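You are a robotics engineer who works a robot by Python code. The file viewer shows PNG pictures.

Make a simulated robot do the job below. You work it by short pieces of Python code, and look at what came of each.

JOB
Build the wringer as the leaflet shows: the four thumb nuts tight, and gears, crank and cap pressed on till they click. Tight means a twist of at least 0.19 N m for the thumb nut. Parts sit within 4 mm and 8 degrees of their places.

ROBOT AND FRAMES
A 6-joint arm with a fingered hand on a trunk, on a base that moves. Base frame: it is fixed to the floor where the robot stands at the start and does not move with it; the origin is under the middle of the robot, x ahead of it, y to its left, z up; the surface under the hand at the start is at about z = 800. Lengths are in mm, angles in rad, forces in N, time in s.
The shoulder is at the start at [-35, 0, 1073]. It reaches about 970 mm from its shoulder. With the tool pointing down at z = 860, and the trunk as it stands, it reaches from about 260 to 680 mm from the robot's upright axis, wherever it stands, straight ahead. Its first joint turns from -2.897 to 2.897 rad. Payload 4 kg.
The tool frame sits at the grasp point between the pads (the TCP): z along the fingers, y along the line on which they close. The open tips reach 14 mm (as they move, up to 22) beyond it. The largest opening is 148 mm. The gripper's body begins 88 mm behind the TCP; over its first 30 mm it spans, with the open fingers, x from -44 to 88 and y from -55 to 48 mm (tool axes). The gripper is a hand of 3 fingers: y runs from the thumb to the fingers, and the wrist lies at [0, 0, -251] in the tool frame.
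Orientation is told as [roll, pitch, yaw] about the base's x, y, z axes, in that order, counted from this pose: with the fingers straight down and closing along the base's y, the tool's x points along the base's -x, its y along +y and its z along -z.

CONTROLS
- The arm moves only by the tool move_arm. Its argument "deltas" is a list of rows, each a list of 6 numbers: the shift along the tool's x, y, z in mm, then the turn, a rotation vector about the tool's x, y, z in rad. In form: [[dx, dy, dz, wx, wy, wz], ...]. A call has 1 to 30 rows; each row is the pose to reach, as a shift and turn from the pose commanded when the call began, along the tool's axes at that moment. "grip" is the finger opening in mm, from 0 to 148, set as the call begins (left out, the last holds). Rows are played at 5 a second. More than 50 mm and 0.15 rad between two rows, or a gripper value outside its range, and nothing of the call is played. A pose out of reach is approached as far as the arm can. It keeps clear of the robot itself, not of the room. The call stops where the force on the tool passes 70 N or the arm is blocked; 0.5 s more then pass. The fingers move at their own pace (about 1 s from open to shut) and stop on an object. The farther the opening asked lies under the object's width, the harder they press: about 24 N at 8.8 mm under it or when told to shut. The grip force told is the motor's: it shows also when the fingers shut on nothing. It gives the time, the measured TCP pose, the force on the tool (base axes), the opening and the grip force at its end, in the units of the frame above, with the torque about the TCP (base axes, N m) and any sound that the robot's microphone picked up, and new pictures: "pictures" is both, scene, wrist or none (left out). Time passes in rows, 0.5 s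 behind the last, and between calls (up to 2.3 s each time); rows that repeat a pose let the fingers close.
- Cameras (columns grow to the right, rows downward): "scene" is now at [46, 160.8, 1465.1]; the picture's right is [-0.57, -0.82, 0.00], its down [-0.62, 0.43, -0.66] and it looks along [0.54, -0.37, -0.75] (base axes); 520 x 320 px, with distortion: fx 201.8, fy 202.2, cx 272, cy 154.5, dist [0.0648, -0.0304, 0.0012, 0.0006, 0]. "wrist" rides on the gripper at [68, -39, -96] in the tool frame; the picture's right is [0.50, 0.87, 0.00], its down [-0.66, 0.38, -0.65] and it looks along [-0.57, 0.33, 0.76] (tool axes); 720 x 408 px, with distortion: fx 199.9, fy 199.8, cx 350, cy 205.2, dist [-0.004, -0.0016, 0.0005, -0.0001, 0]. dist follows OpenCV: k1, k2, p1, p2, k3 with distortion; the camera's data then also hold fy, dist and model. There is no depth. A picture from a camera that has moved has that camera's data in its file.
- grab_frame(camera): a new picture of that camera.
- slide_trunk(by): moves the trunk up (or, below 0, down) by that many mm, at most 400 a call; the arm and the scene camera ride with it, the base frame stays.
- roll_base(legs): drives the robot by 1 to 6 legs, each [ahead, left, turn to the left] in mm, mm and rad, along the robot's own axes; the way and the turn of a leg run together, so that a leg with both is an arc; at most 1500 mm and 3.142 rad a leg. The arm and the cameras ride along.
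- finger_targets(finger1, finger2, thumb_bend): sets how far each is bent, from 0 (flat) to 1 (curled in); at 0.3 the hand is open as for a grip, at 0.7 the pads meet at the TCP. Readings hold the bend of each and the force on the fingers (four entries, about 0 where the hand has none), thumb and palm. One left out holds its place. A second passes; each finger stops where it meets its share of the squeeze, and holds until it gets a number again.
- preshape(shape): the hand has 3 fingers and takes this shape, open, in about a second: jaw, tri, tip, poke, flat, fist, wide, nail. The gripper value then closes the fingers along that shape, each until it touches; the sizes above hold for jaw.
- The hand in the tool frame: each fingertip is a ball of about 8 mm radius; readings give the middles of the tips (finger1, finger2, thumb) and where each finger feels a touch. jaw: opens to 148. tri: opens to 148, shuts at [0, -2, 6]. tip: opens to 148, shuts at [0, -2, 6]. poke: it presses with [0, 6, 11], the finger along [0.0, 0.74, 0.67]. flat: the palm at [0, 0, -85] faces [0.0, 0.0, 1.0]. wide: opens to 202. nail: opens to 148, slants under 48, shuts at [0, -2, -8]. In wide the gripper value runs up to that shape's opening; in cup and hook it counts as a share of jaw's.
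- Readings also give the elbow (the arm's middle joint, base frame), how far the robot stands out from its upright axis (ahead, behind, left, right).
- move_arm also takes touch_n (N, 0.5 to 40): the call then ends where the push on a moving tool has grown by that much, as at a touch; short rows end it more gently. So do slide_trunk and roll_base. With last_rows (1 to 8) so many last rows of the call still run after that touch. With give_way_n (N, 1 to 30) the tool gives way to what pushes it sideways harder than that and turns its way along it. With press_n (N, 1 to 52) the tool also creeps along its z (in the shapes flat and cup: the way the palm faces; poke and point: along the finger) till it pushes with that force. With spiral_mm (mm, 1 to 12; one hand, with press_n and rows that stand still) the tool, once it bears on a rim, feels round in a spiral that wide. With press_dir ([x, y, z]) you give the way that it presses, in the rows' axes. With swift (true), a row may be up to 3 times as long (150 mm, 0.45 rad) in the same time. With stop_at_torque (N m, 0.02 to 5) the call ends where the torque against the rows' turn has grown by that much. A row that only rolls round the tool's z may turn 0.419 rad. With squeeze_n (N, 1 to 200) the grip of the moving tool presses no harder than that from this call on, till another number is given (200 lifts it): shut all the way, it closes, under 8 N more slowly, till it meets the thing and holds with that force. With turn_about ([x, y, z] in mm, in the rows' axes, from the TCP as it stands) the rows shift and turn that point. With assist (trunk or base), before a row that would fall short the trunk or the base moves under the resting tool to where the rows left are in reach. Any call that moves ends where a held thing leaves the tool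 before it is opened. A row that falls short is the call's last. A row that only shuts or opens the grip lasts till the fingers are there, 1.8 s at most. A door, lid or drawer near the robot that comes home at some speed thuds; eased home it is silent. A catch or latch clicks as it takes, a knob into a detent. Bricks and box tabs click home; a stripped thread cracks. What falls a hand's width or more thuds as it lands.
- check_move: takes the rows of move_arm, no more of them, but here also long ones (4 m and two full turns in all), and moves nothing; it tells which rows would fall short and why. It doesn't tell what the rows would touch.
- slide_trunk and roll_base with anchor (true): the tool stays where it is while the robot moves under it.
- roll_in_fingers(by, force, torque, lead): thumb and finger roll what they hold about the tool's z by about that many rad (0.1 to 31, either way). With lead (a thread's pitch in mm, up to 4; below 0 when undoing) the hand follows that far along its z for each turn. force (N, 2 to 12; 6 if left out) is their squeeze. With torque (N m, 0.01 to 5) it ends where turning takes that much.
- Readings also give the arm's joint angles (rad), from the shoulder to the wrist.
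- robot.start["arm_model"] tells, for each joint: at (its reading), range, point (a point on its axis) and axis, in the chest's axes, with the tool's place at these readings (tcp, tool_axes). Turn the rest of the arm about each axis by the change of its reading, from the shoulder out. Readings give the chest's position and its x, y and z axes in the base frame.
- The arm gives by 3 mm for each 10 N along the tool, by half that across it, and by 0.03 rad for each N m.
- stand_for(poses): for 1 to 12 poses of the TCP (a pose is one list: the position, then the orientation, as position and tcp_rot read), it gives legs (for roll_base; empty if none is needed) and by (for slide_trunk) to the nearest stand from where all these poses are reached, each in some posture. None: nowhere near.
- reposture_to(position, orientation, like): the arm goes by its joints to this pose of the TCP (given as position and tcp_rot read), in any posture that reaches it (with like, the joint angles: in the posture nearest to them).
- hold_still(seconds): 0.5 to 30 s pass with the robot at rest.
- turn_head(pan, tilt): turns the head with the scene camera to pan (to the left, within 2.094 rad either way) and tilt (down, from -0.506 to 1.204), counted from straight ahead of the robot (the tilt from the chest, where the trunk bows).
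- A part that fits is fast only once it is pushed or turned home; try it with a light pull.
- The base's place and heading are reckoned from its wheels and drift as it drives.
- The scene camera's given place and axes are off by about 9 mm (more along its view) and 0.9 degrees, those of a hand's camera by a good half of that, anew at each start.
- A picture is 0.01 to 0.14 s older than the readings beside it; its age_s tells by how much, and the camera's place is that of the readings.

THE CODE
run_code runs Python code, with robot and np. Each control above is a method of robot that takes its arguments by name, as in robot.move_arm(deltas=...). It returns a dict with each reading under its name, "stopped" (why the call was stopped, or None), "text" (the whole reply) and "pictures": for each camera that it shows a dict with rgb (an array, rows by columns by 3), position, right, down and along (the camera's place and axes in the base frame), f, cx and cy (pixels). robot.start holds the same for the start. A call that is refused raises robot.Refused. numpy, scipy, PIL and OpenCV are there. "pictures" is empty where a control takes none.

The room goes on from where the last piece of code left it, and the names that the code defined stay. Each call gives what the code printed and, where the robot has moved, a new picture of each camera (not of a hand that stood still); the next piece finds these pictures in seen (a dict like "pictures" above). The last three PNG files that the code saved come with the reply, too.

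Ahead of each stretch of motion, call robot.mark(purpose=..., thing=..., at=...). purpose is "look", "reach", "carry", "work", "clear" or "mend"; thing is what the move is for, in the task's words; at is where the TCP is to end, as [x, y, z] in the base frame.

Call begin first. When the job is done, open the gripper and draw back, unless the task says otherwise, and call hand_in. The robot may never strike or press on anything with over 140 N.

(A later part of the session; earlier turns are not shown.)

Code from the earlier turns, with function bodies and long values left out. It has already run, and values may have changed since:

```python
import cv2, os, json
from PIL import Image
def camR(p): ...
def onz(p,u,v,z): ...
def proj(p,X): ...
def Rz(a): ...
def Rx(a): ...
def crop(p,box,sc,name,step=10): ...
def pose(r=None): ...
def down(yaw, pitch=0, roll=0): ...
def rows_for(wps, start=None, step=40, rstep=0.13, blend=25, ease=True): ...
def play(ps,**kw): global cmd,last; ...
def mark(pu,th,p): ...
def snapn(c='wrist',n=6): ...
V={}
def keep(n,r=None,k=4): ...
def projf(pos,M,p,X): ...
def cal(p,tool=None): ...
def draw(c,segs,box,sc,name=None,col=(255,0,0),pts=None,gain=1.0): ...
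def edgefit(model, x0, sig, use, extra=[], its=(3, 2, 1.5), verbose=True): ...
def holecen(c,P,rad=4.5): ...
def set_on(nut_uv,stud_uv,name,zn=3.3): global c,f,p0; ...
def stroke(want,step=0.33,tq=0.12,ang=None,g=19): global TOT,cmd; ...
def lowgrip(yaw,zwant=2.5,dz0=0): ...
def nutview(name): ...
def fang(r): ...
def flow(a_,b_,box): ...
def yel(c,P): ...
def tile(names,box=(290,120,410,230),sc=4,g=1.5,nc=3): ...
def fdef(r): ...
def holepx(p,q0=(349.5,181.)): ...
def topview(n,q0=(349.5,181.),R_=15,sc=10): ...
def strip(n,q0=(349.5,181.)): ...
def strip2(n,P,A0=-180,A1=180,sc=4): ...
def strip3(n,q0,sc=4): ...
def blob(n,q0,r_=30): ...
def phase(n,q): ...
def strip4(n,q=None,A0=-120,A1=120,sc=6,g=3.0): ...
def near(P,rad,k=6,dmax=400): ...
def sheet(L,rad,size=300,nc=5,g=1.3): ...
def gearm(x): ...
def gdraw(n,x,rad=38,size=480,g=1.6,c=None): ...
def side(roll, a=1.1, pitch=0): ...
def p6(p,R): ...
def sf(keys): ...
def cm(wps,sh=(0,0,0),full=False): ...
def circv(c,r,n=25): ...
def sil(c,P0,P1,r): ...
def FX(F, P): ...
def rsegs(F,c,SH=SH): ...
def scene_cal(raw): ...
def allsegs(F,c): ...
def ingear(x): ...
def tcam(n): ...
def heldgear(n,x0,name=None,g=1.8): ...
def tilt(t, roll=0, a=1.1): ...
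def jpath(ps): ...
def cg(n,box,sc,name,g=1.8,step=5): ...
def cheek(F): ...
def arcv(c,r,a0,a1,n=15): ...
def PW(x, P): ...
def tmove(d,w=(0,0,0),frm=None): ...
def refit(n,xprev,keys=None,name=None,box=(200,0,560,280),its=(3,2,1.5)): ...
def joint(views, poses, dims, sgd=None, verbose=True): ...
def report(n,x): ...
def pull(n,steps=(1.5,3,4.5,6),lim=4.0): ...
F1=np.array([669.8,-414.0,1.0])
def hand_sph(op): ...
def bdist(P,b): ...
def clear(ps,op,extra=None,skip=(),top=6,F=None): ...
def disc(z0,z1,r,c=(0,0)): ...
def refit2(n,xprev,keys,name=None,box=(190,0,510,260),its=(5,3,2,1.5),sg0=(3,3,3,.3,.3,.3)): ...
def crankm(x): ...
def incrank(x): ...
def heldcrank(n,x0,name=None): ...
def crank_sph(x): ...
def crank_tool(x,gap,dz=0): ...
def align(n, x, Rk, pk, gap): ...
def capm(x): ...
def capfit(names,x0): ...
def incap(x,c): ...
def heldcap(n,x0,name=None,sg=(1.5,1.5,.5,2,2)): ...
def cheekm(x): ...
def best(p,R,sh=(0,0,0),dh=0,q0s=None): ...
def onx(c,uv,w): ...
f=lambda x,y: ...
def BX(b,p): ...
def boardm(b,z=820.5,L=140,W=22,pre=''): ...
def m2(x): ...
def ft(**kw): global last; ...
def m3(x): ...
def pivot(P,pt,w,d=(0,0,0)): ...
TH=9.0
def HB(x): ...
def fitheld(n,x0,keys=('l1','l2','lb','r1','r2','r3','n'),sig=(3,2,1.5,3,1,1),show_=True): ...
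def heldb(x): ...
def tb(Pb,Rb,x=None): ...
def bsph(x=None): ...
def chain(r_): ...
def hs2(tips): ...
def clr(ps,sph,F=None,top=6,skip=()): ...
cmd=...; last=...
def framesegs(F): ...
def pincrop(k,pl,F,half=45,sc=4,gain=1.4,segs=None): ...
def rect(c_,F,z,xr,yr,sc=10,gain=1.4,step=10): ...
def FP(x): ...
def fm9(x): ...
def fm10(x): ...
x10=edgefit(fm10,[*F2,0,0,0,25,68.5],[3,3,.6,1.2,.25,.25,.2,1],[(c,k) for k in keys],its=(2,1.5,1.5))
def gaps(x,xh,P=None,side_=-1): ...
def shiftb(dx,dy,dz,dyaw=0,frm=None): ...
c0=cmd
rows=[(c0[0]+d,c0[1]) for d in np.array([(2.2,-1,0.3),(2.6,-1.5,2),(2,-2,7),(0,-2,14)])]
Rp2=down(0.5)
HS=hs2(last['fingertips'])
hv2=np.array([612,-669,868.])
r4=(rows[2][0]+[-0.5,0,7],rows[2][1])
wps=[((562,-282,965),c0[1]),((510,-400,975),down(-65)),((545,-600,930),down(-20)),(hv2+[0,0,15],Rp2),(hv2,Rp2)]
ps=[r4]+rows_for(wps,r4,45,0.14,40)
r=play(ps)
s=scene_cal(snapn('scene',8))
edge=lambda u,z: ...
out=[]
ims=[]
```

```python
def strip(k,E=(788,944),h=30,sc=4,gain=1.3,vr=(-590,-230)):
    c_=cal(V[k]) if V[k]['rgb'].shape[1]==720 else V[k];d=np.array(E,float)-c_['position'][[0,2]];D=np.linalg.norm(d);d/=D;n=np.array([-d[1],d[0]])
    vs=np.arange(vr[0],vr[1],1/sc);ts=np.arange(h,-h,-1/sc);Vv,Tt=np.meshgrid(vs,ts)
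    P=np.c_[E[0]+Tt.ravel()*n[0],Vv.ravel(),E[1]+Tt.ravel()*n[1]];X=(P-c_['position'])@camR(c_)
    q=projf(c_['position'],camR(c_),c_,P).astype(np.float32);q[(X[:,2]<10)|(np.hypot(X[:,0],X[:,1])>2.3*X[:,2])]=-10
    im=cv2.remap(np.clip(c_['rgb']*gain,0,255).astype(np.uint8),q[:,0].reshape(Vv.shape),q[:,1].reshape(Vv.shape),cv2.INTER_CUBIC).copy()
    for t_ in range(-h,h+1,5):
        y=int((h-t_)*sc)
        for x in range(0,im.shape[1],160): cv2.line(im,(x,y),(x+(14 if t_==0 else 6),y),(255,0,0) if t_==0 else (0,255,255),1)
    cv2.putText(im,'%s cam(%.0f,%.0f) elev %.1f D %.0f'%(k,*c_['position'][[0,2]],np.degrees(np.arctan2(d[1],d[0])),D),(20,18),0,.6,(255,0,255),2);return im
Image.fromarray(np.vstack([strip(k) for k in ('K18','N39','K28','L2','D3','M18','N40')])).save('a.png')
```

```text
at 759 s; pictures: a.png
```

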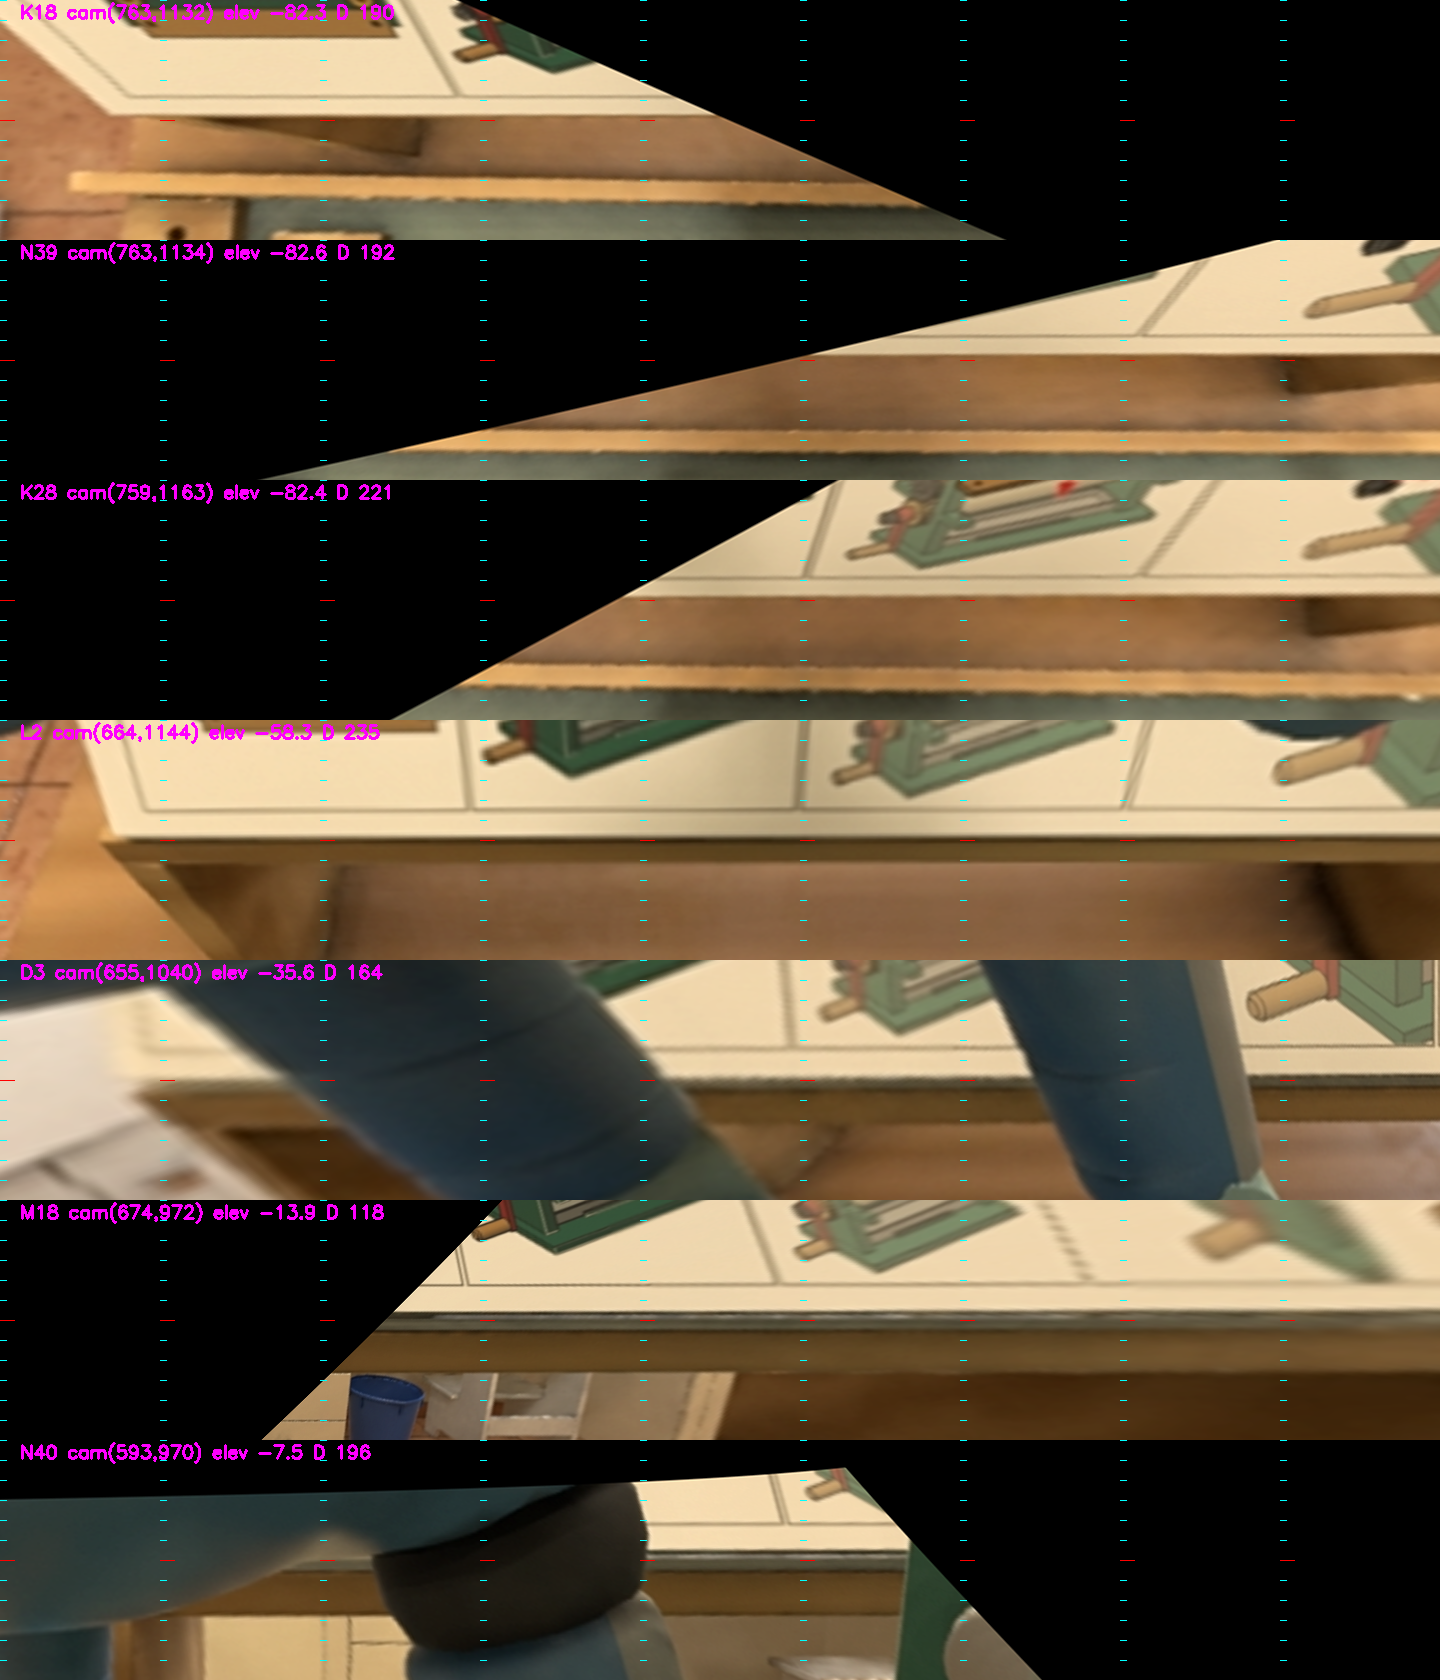

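```python
ims=[]
for k in ('K28','K25','K24'):
    c_=cal(V[k]);ims.append(rect(c_,F1,910,(20,140),(-30,40),sc=8,gain=1.3))
    print(k,(Rz(-np.radians(F1[2]))@(c_['position']-[F1[0],F1[1],0])).round(1))
ims2=[rect(cal(V[k]),F1,946,(70,140),(-30,40),sc=8,gain=1.3) for k in ('K28','K25','K24')]
Image.fromarray(np.hstack([np.vstack(ims),np.vstack(ims2)])).save('a.png')
```

```text
K28 [  88.5  -35.4 1162.9]
K25 [  97.1   -7.6 1133.6]
K24 [  89.3   29.8 1134. ]
at 759 s; pictures: a.png
```

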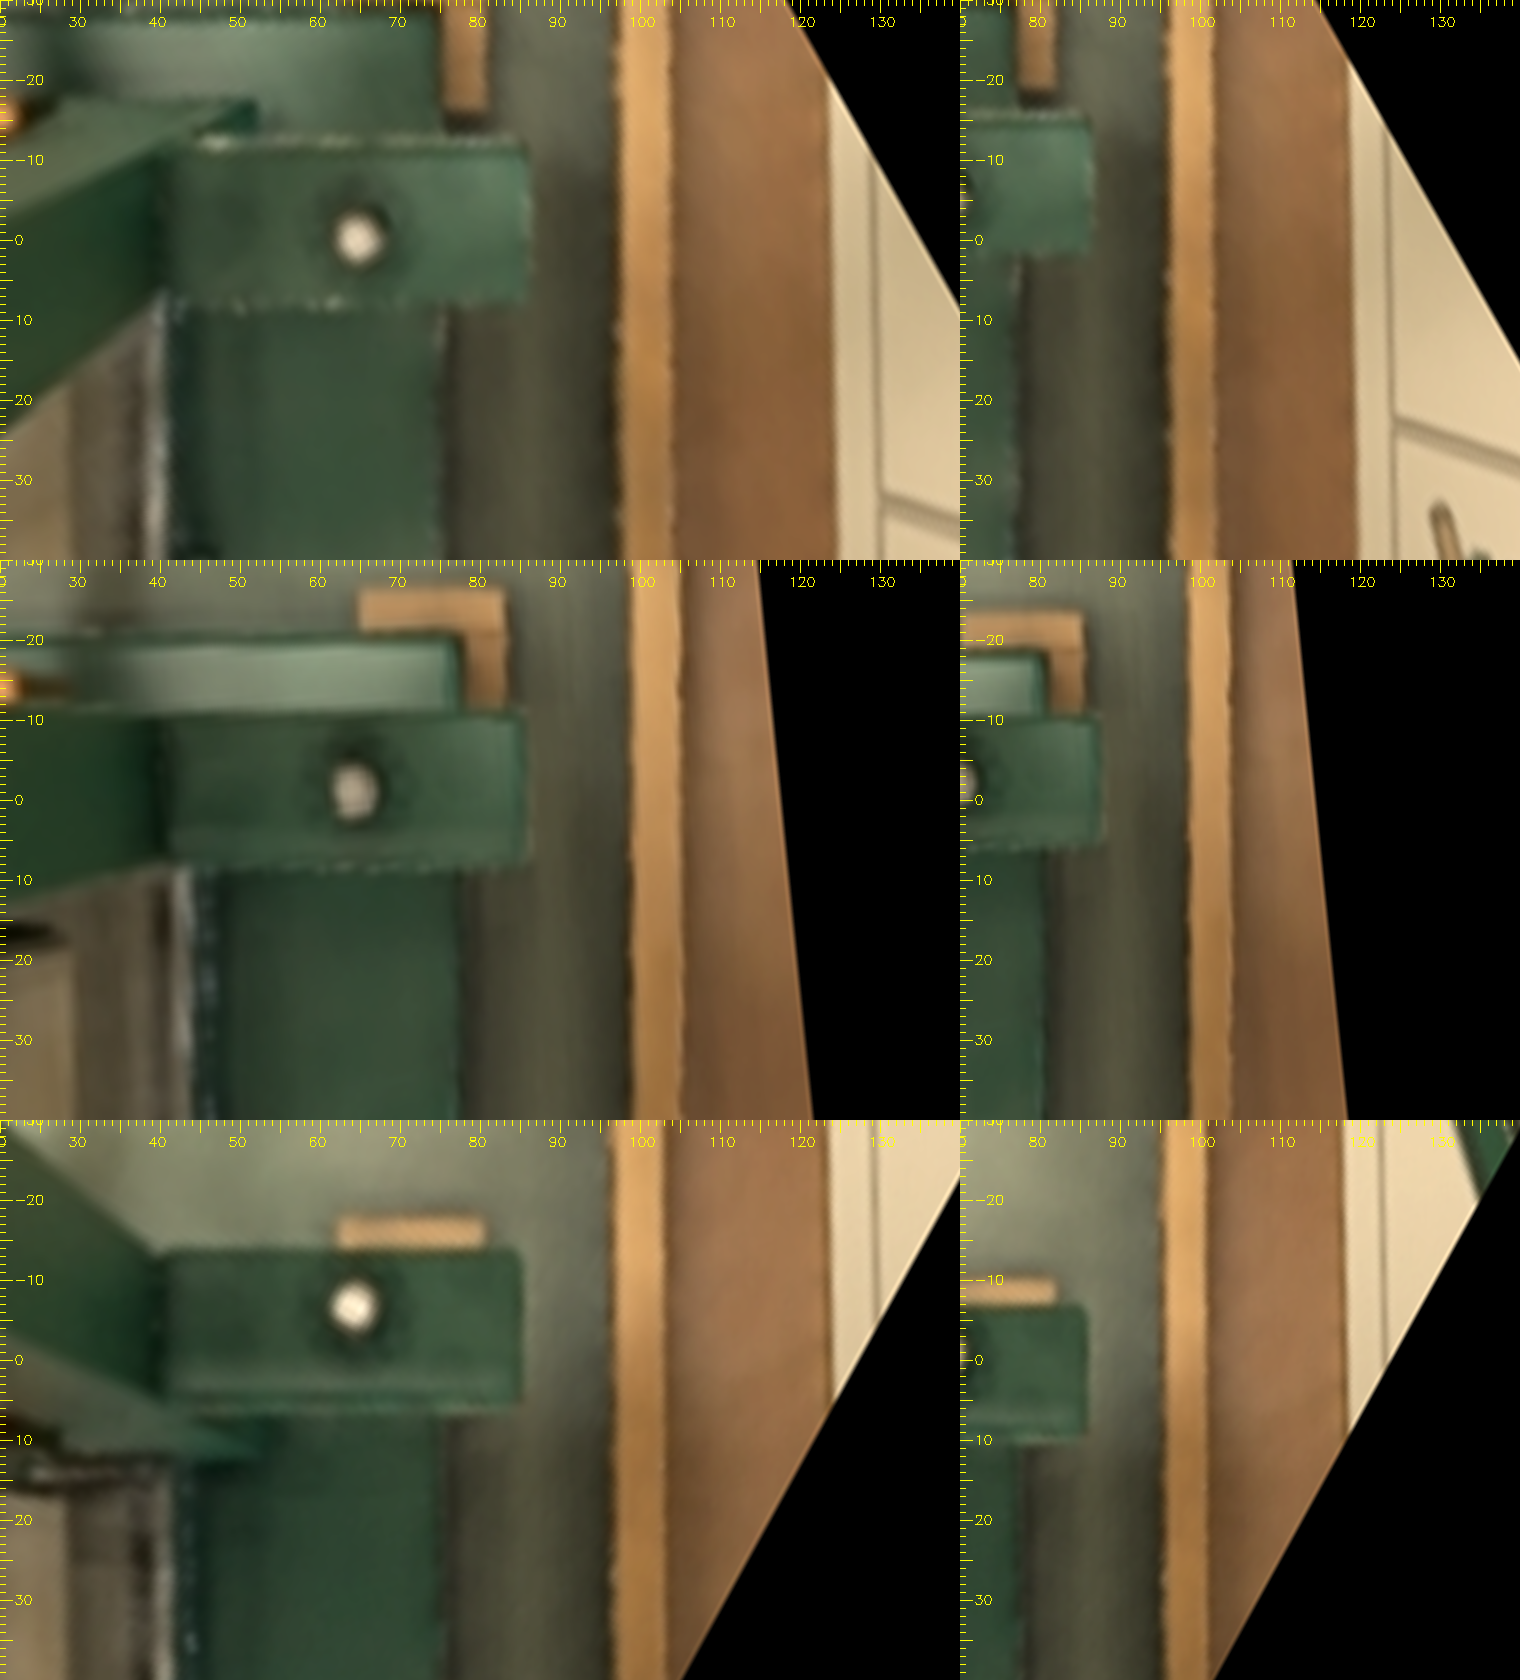

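```python
c=cal(V['Q1'])
def m4(x):
    z=x[3]
    return {'r':[BX(x,(-100,22,z)),BX(x,(110,22,z))],'l':[BX(x,(-100,-22,z)),BX(x,(-20,-22,z))],'l2':[BX(x,(70,-22,z)),BX(x,(130,-22,z))],'f':[BX(x,(140,-18,z)),BX(x,(140,18,z))],'H':BX(x,(125,0,z))}
h=holecen(c,onz(c,304,252,821.3),3);print(h,onz(c,*h,821.3))
xq=edgefit(m4,[631,-652,0.3,821.3],[4,4,1,1],[(c,k) for k in ('r','l','f')],extra=[(c,'H',*h)],its=(6,3,1.5))
draw(c,list(boardm(xq[:3],z=xq[3]).values())+[[BX(xq,(-140,-22,812.3)),BX(xq,(140,-22,812.3))]],(260,0,540,290),4,'a.png',gain=1.5);
print(cmd[0]-pose()[0])
```

```text
[303.66  251.967] [ 757.747 -650.514  821.3  ]
x [ 633.   -651.51    0.41  821.12] 
sd [0.56 0.14 0.06 0.33]
{'H': (2, -0.18, 0.09), 'r': (40, 0.01, 0.09), 'l': (40, -0.0, 0.18), 'f': (11, 0.02, 0.16)}
[-1.759 -0.128 -2.7  ]
at 759 s; pictures: a.png
```

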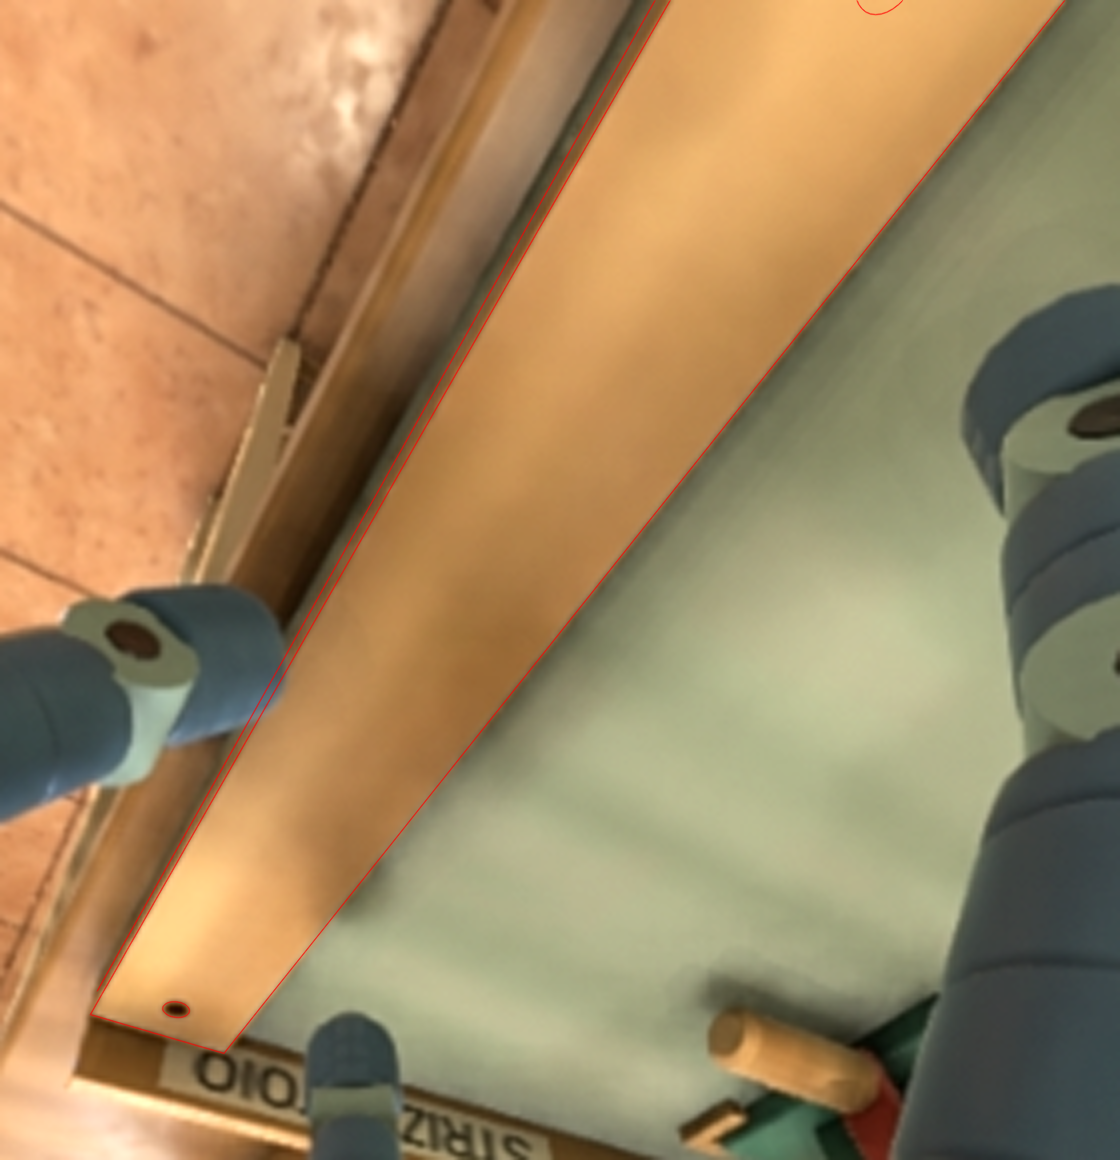

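```python
t=tcam('Q1')
for off in (20,25,30,35): print(off,proj(t,np.array([125.-off,13,6])))
F3=[669.8,-418.1,0.6]
for off in (25,32):
    xh=[-off,13,6,-5,0,0]
    for x_,z in ((76,1050),(72,1000),(66,935),(66,922)):
        p,R=tb(FX(F3,(x_,125,z)),down(90.6),xh);print(off,p.round(1),best(p,R))
xh=[-30,13,6,-5,0,0]
print(cm([((612,-660,950),down(10)),((640,-560,1050),down(55)),tb(FX(F3,(76,125,1052)),down(90.6),xh),tb(FX(F3,(66,125,922)),down(91.6),xh)]))
```

```text
20 [[536.29  -32.078]]
25 [[522.217 -13.716]]
30 [[509.059   3.45 ]]
35 [[496.768  19.483]]
25 [ 757.2 -317.2 1057.1] (np.float64(0.0), array([-0.2 ,  0.87,  0.  ,  0.43, -0.05,  1.59, -2.97]))
25 [ 753.2 -317.2 1007.1] (np.float64(0.0), array([-0.2 ,  0.79,  0.  ,  0.72, -0.05,  1.38, -2.96]))
25 [ 747.2 -317.3  942.1] (np.float64(0.0), array([-0.2 ,  0.79,  0.  ,  0.9 , -0.05,  1.19, -2.95]))
25 [ 747.2 -317.3  929.1] (np.float64(0.0), array([-0.2 ,  0.8 ,  0.  ,  0.92, -0.05,  1.16, -2.95]))
32 [ 757.2 -324.2 1057.1] (np.float64(0.0), array([-0.19,  0.85,  0.  ,  0.46, -0.05,  1.58, -2.98]))
32 [ 753.2 -324.2 1007.1] (np.float64(0.0), array([-0.19,  0.79,  0.  ,  0.73, -0.05,  1.37, -2.97]))
32 [ 747.2 -324.3  942.1] (np.float64(0.0), array([-0.19,  0.79,  0.  ,  0.91, -0.05,  1.19, -2.96]))
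32 [ 747.2 -324.3  929.1] (np.float64(0.0), array([-0.19,  0.8 ,  0.  ,  0.93, -0.05,  1.16, -2.96]))
every row is in reach; fingertips at the last pose, as now bent (base frame): [[793.0, -177.0, 923.0], [749.0, -30.0, 921.0], [830.0, -82.0, 926.0]]
at 759 s; pictures: scene, wrist
```

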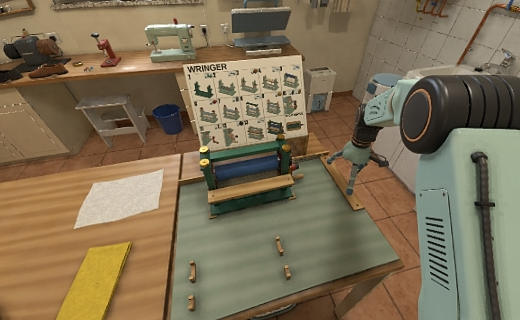

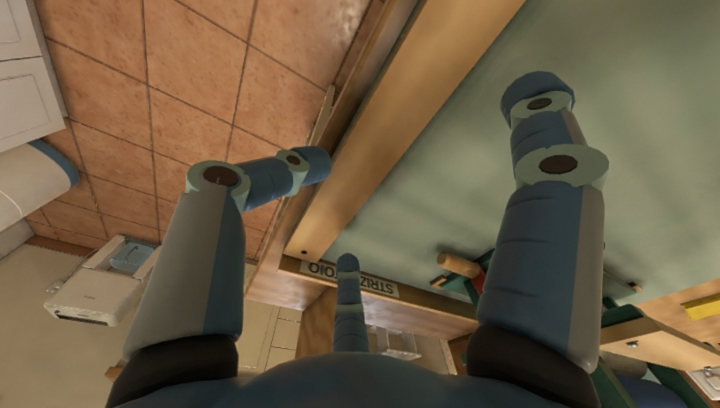

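```python
r=ft(finger1=0.342,finger2=0.342,thumb_bend=0.585)
tp=np.array(r['fingertips'])
if abs(tp[0,1]-37.2)<2.5 and abs(tp[1,1]-37.2)<2.5 and tp[2,1]<-26:
    Rq=down(0.45)@Rx(np.radians(1.5));pq=np.array([614,-651.6+22+9.5-tp[:2,1].mean(),0])
    mark('reach','board',pq+[0,0,826])
    r=play([(pq+[0,0,z],Rq) for z in (858,846,838,835)])
    keep('Q2',k=6);c=cal(V['Q2'])
    h=holecen(c,BX(xq,(125,0,xq[3])),3)
    def m4(x):
        z=x[3]
        return {'r':[BX(x,(-60,22,z)),BX(x,(40,22,z))],'l':[BX(x,(-110,-22,z)),BX(x,(-50,-22,z))],'f':[BX(x,(140,-18,z)),BX(x,(140,18,z))],'H':BX(x,(125,0,z))}
    xq2=edgefit(m4,xq,[3,3,.5,1.5],[(c,k) for k in ('r','l','f')],extra=[(c,'H',*h)],its=(3,2,1.5))
    draw(c,list(boardm(xq2[:3],z=xq2[3]).values()),(240,0,620,310),3,'a.png',gain=1.3)
    tp=np.array(r['fingertips']);P,R=pose();print((P+tp@R.T).round(1),cmd[0]-P)
```

```text
t=760.4 p [ 613.7 -668.7  871. ] rpy [-0.2 -0.2  0.4] F [0.4 0.2 0.5] M [ 0.   -0.03  0.  ] open 78.6 gf 0.1 stop: None
    mean force: [-0.03, -0.02, 0.05]
    stops so far: 1
   tips [[65.6, 37.9, 6.3], [-64.9, 36.0, 5.6], [0.1, -28.7, 4.7]] ff [0.0, 0.0, 0.0, 0.0, 0.0, 0.1] [0.33, 0.34, 0.58]
t=761.5 p [ 614.  -656.3  835.5] rpy [-1.7 -0.1  0.4] F [ 0.2  0.1 -0.2] M [0.04 0.01 0.  ] open 78.2 gf 0.1 stop: None
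    joints allow a turn about the tool's z of: [4.887, -1.047]
    stops so far: 1
Q2 cam in tool [ 67.7 -39.6 -95.1] tips [[64.3, 38.6, 5.4], [-64.9, 36.0, 5.6], [-0.1, -30.3, 5.7]] [0.34, 0.34, 0.58]
x [ 631.03 -650.36    0.35  820.65] 
sd [0.58 0.13 0.07 0.26]
{'H': (2, 0.04, 0.02), 'r': (40, -0.01, 0.1), 'l': (31, 0.0, 0.15), 'f': (13, -0.01, 0.13)}
[[ 549.5 -618.3  828.9]
 [ 678.7 -620.1  828.9]
 [ 614.3 -686.8  830.7]] [-0.045 -0.743 -0.5  ]
at 762 s; pictures: scene, wrist, a.png
```

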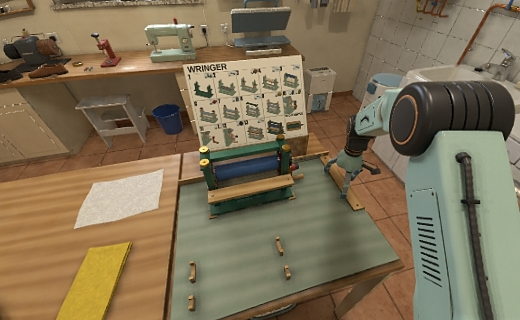

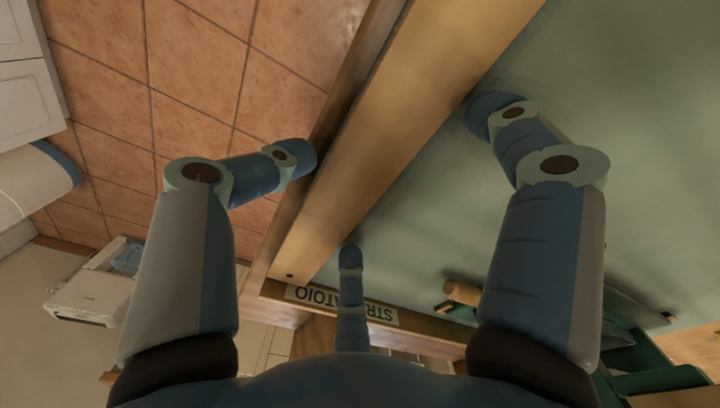

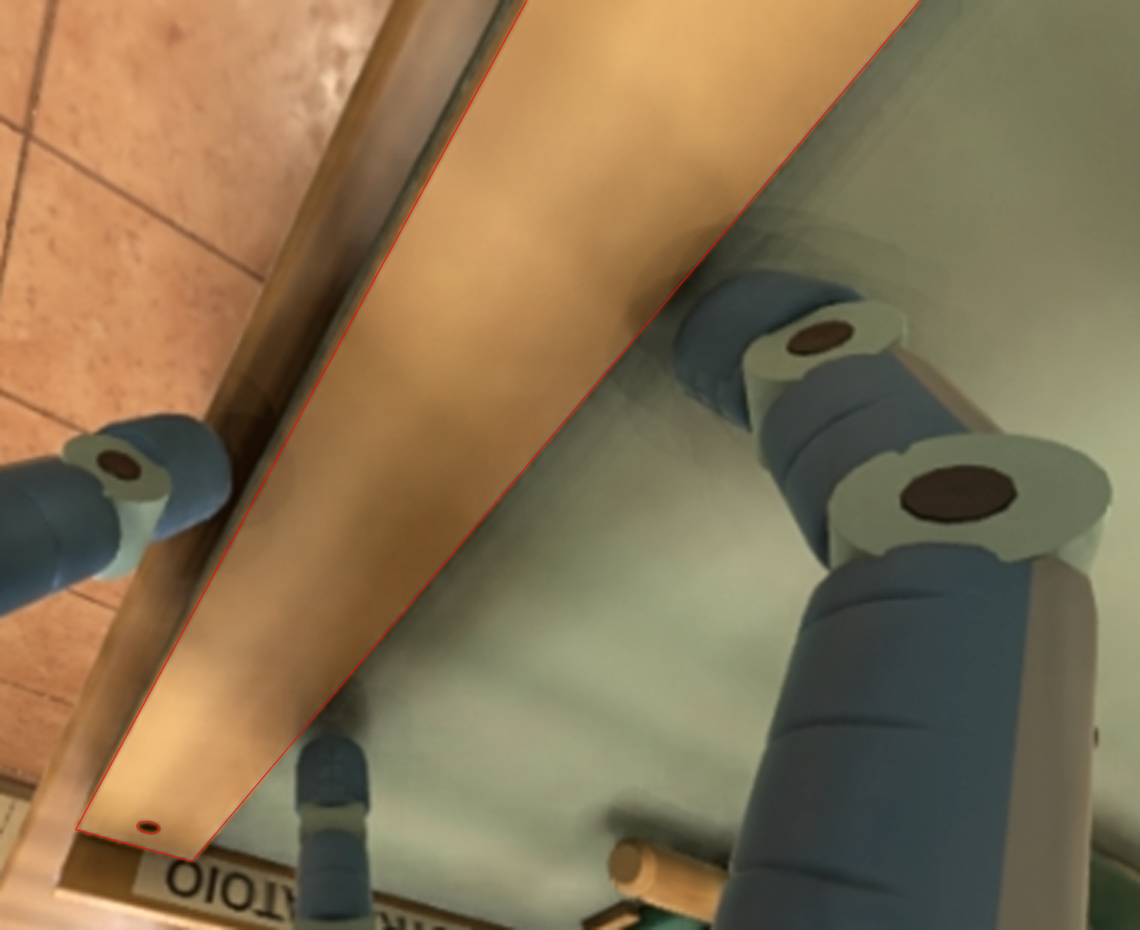

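```python
r=play([(pq+[0,0,z],Rq) for z in (831,828.3,827)])
print(r['fingertips'],r['finger forces'])
if max(r['finger forces'])<0.4:
    r=play([cmd]*3,press_n=2.5);print(r['fingertips'],r['finger forces'])
tp=np.array(r['fingertips']);P,R=pose();print((P+tp@R.T).round(1))
if max(r['finger forces'][:2])>0.3:
    r=ft(thumb_bend=0.75)
    keep('Q3',k=4);crop(V['Q3'],(230,40,600,320),3,'a.png');
```

```text
t=762.3 p [ 616.1 -655.9  828.9] rpy [-1.7 -0.1  0.4] F [0.7 0.4 0.4] M [0.01 0.03 0.02] open 78.2 gf 0.1 stop: None
    joints allow a turn about the tool's z of: [4.887, -1.047]
    stops so far: 1
[[64.3, 38.6, 5.4], [-64.9, 36.0, 5.6], [-0.1, -30.3, 5.7]] [0.0, 0.0, 0.1, 0.0, 0.1, 0.1]
t=763.4 p [ 615.9 -655.4  827.3] rpy [-1.6 -0.1  0.4] F [0.5 0.3 3.2] M [ 0.1   0.14 -0.05] open 78.2 gf 0.8 stop: None
    mean force: [-0.07, 0.27, 0.51]
    touch: [[67.2, 44.9, 13.9], -, -]
    joints allow a turn about the tool's z of: [4.887, -1.047]
    stops so far: 1
[[64.3, 38.6, 5.4], [-64.9, 36.0, 5.6], [-0.1, -30.3, 5.7]] [2.3, 0.0, 0.1, 0.1, 0.0, 0.0]
[[ 551.4 -617.4  820.8]
 [ 680.6 -619.2  820.8]
 [ 616.2 -685.9  822.5]]
t=764.7 p [ 615.9 -655.   827.2] rpy [-1.5 -0.2  0.2] F [0.5 0.3 3.4] M [ 0.19  0.09 -0.07] open 70.6 gf 13.3 stop: None
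    mean force: [0.4, -0.77, 2.47]
    touch: [[66.3, 35.4, 6.5], [-64.1, 33.8, 6.3], [0.8, -11.0, 7.8]]
    stops so far: 1
   tips [[65.7, 40.9, 6.3], [-64.7, 38.9, 5.1], [-0.7, -15.7, 7.5]] ff [7.3, 6.9, 0.1, 0.1, 12.4, 0.0] [0.33, 0.33, 0.67]
Q3 cam in tool [ 69.5 -40.5 -96.3] tips [[65.7, 40.9, 6.3], [-64.7, 38.9, 5.1], [-0.7, -15.7, 7.5]] [0.33, 0.33, 0.67]
at 765 s; pictures: scene, wrist, a.png
```

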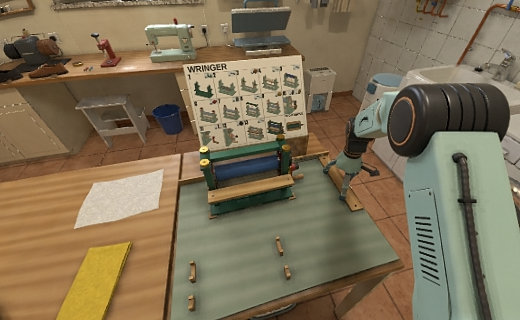

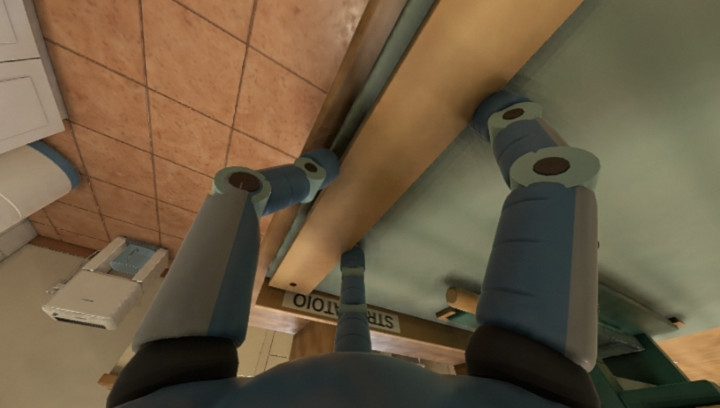

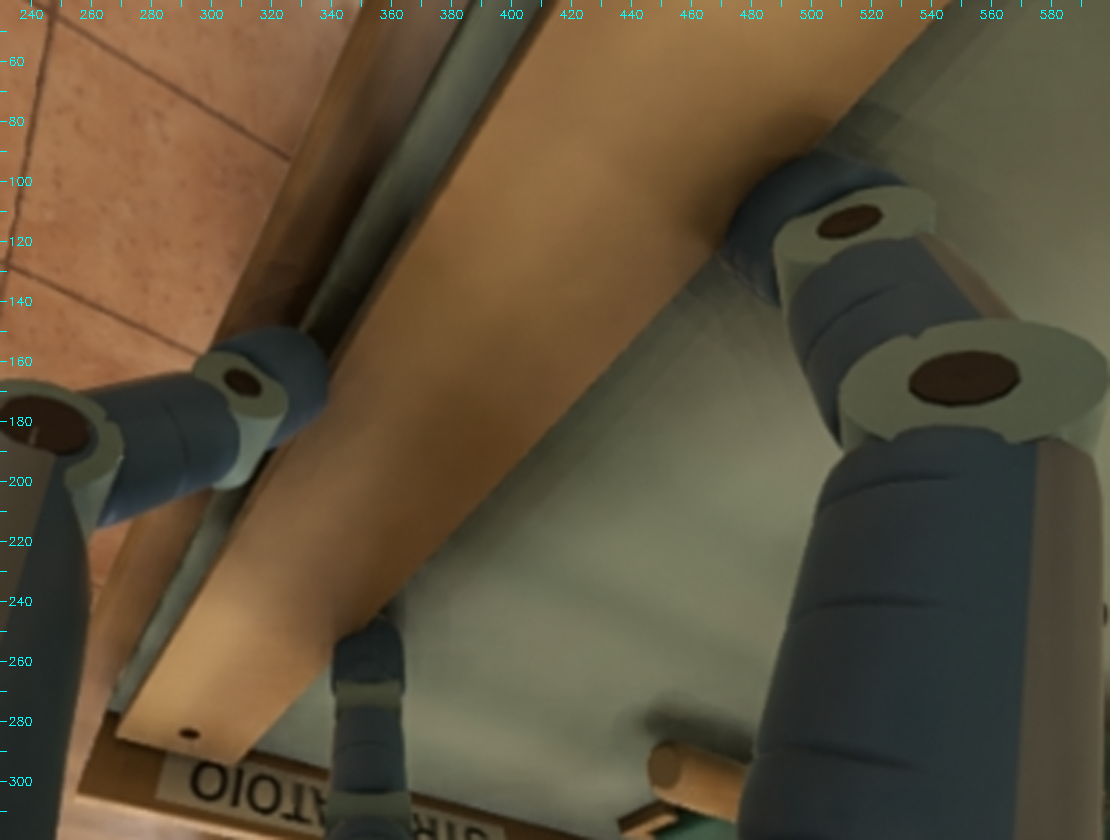

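```python
c0=cmd
mark('carry','board',(747,-311,925))
r=play([(c0[0]+[du,0,z],c0[1]) for du,z in ((-0.5,2.5),(-1.5,7),(-3,15),(-5,27),(-7,38))])
print(r['fingertips'],r['finger forces'],r['bend'])
keep('Q4',k=8)
XH=fitheld('Q4',[-16,11.5,5,-2,0,0.8],keys=('l2','lb','r1','r2','r3','n'),sig=(1.5,2,1.5,3,1,1))
```

```text
t=766.1 p [ 608.3 -657.   864.3] rpy [-1.8 -0.1  0.3] F [-0.7 -0.5 -0.2] M [-0.01  0.02  0.01] open 70.6 gf 13.0 stop: None
    touch: [[66.0, 32.4, 5.9], [-65.0, 32.1, 4.1], [-0.3, -10.8, 7.2]]
    joints allow a turn about the tool's z of: [4.887, -1.047]
    stops so far: 1
[[65.3, 38.5, 6.9], [-64.2, 37.6, 5.5], [0.9, -15.1, 7.4]] [6.0, 7.1, 0.0, 0.0, 13.2, 0.0] [0.33, 0.34, 0.67]
Q4 cam in tool [ 70.3 -40.9 -95.1] tips [[65.3, 38.5, 6.9], [-64.2, 37.6, 5.5], [0.9, -15.1, 7.4]] [0.33, 0.34, 0.67]
x [-28.89  12.62  12.02 -13.42  -0.69   0.54] 
sd [2.6  0.29 0.43 0.43 0.31 0.15]
{'H': (2, -1.61, 3.15), 'l2': (32, -0.0, 0.12), 'lb': (37, 0.05, 0.2), 'r1': (6, -0.15, 0.37), 'r2': (40, -0.05, 0.1), 'r3': (33, 0.01, 0.11), 'n': (7, 0.7, 0.69)}
at 766 s; pictures: scene, wrist, a.png
```

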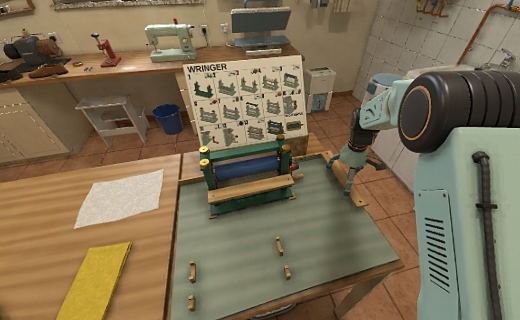

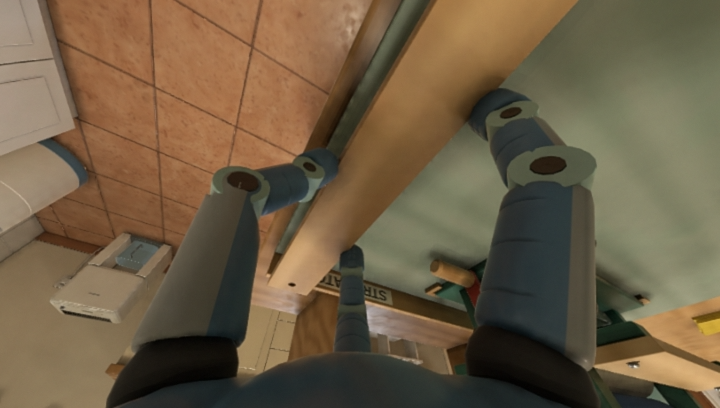

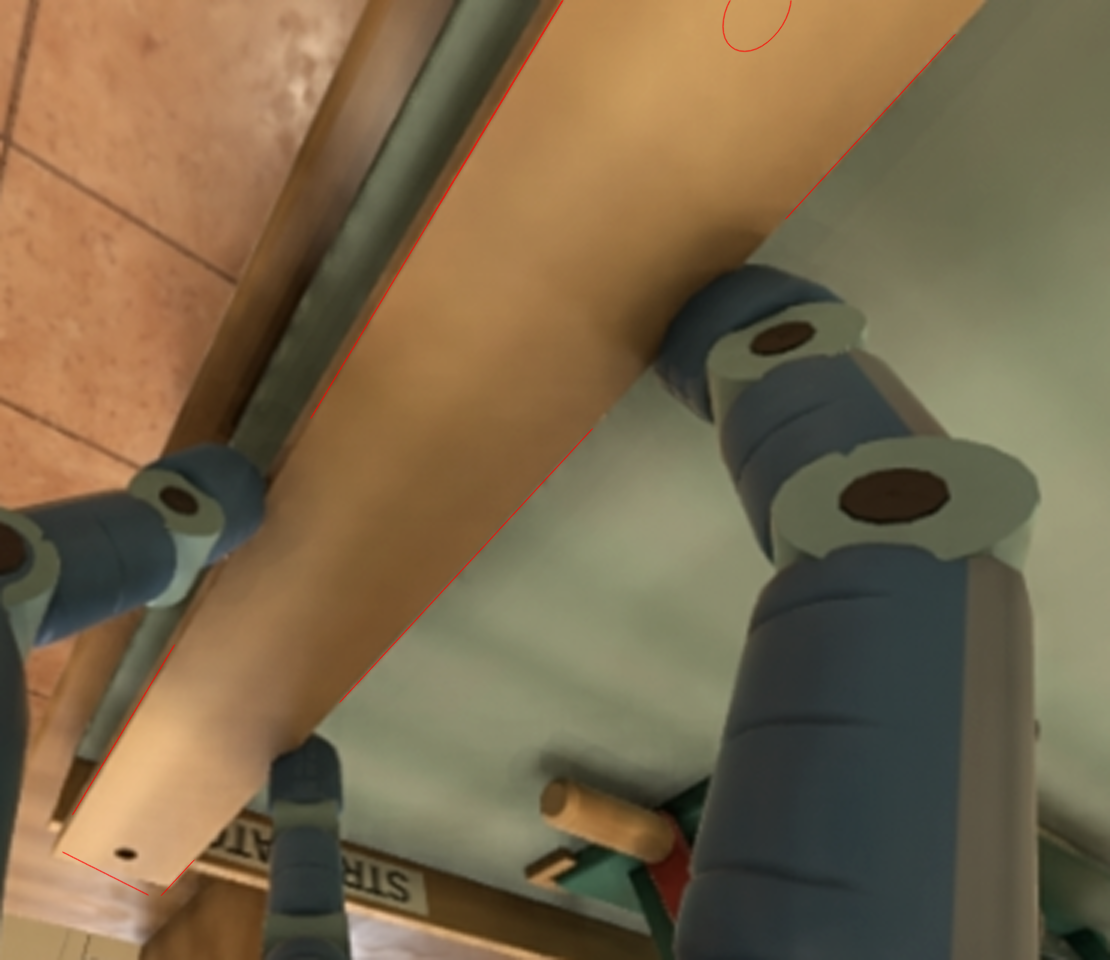

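```python
def heldb(x):
    p,R=HB(x);f=lambda *a:p+R@np.array(a,float)
    m={'l1':[f(-130,-22,TH),f(-30,-22,TH)],'l2':[f(50,-22,0),f(120,-22,0)],'lb':[f(65,-22,TH),f(120,-22,TH)],
       'r1':[f(-125,22,0),f(-95,22,0)],'r2':[f(-25,22,0),f(62,22,0)],'r3':[f(100,22,0),f(132,22,0)],'n':[f(-140,-18,0),f(-140,18,0)],'H':f(-125,0,0),
       'HA':np.array([f(125+3.8*np.cos(t),3.8*np.sin(t),0) for t in np.linspace(0,2*np.pi,37)])}
    return m
t=tcam('Q4');x0=[-16.5,11,6,-2.5,0,0.5];h=holecen(t,heldb(x0)['H'],3);print(h)
xa=edgefit(heldb,x0,(1,2,2,1,1,1),[(t,k) for k in ('l2','r1','r2','r3')],extra=[(t,'H',*h)],its=(3,2,1.5))
XH=edgefit(heldb,xa,(1,2,2,2,1,1),[(t,k) for k in ('l2','lb','r1','r2','r3','n')],extra=[(t,'H',*h)],its=(1.2,1.2))
draw(t,[v for k,v in heldb(XH).items() if k!='H'],(250,0,620,320),3,'a.png',gain=1.2)
draw(t,[v for k,v in heldb(XH).items() if k!='H'],(260,235,350,305),12,'b.png',gain=1.0)
print('thumb DIP/PIP',onx(t,(309.3,166.3),9).round(1),onx(t,(242.5,180.5),10).round(1))
```

```text
[291.564 284.222]
x [-16.8   11.31   6.35  -1.49  -0.09   0.26] 
sd [1.01 0.19 0.62 1.07 0.21 0.13]
{'H': (2, -0.32, 0.02), 'l2': (28, 0.0, 0.1), 'r1': (6, 0.15, 0.23), 'r2': (40, -0.05, 0.11), 'r3': (30, 0.01, 0.11)}
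x [-16.49  11.02   5.26   0.41   0.25   0.06] 
sd [0.97 0.12 0.25 0.32 0.13 0.08]
{'H': (2, 0.07, 0.05), 'l2': (27, 0.08, 0.11), 'lb': (24, -0.1, 0.06), 'r1': (6, 0.21, 0.24), 'r2': (40, -0.01, 0.09), 'r3': (29, -0.0, 0.09), 'n': (13, 0.04, 0.43)}
thumb DIP/PIP [  9.  -26.5 -13.4] [ 10.  -46.3 -40.3]
at 766 s; pictures: a.png, b.png
```

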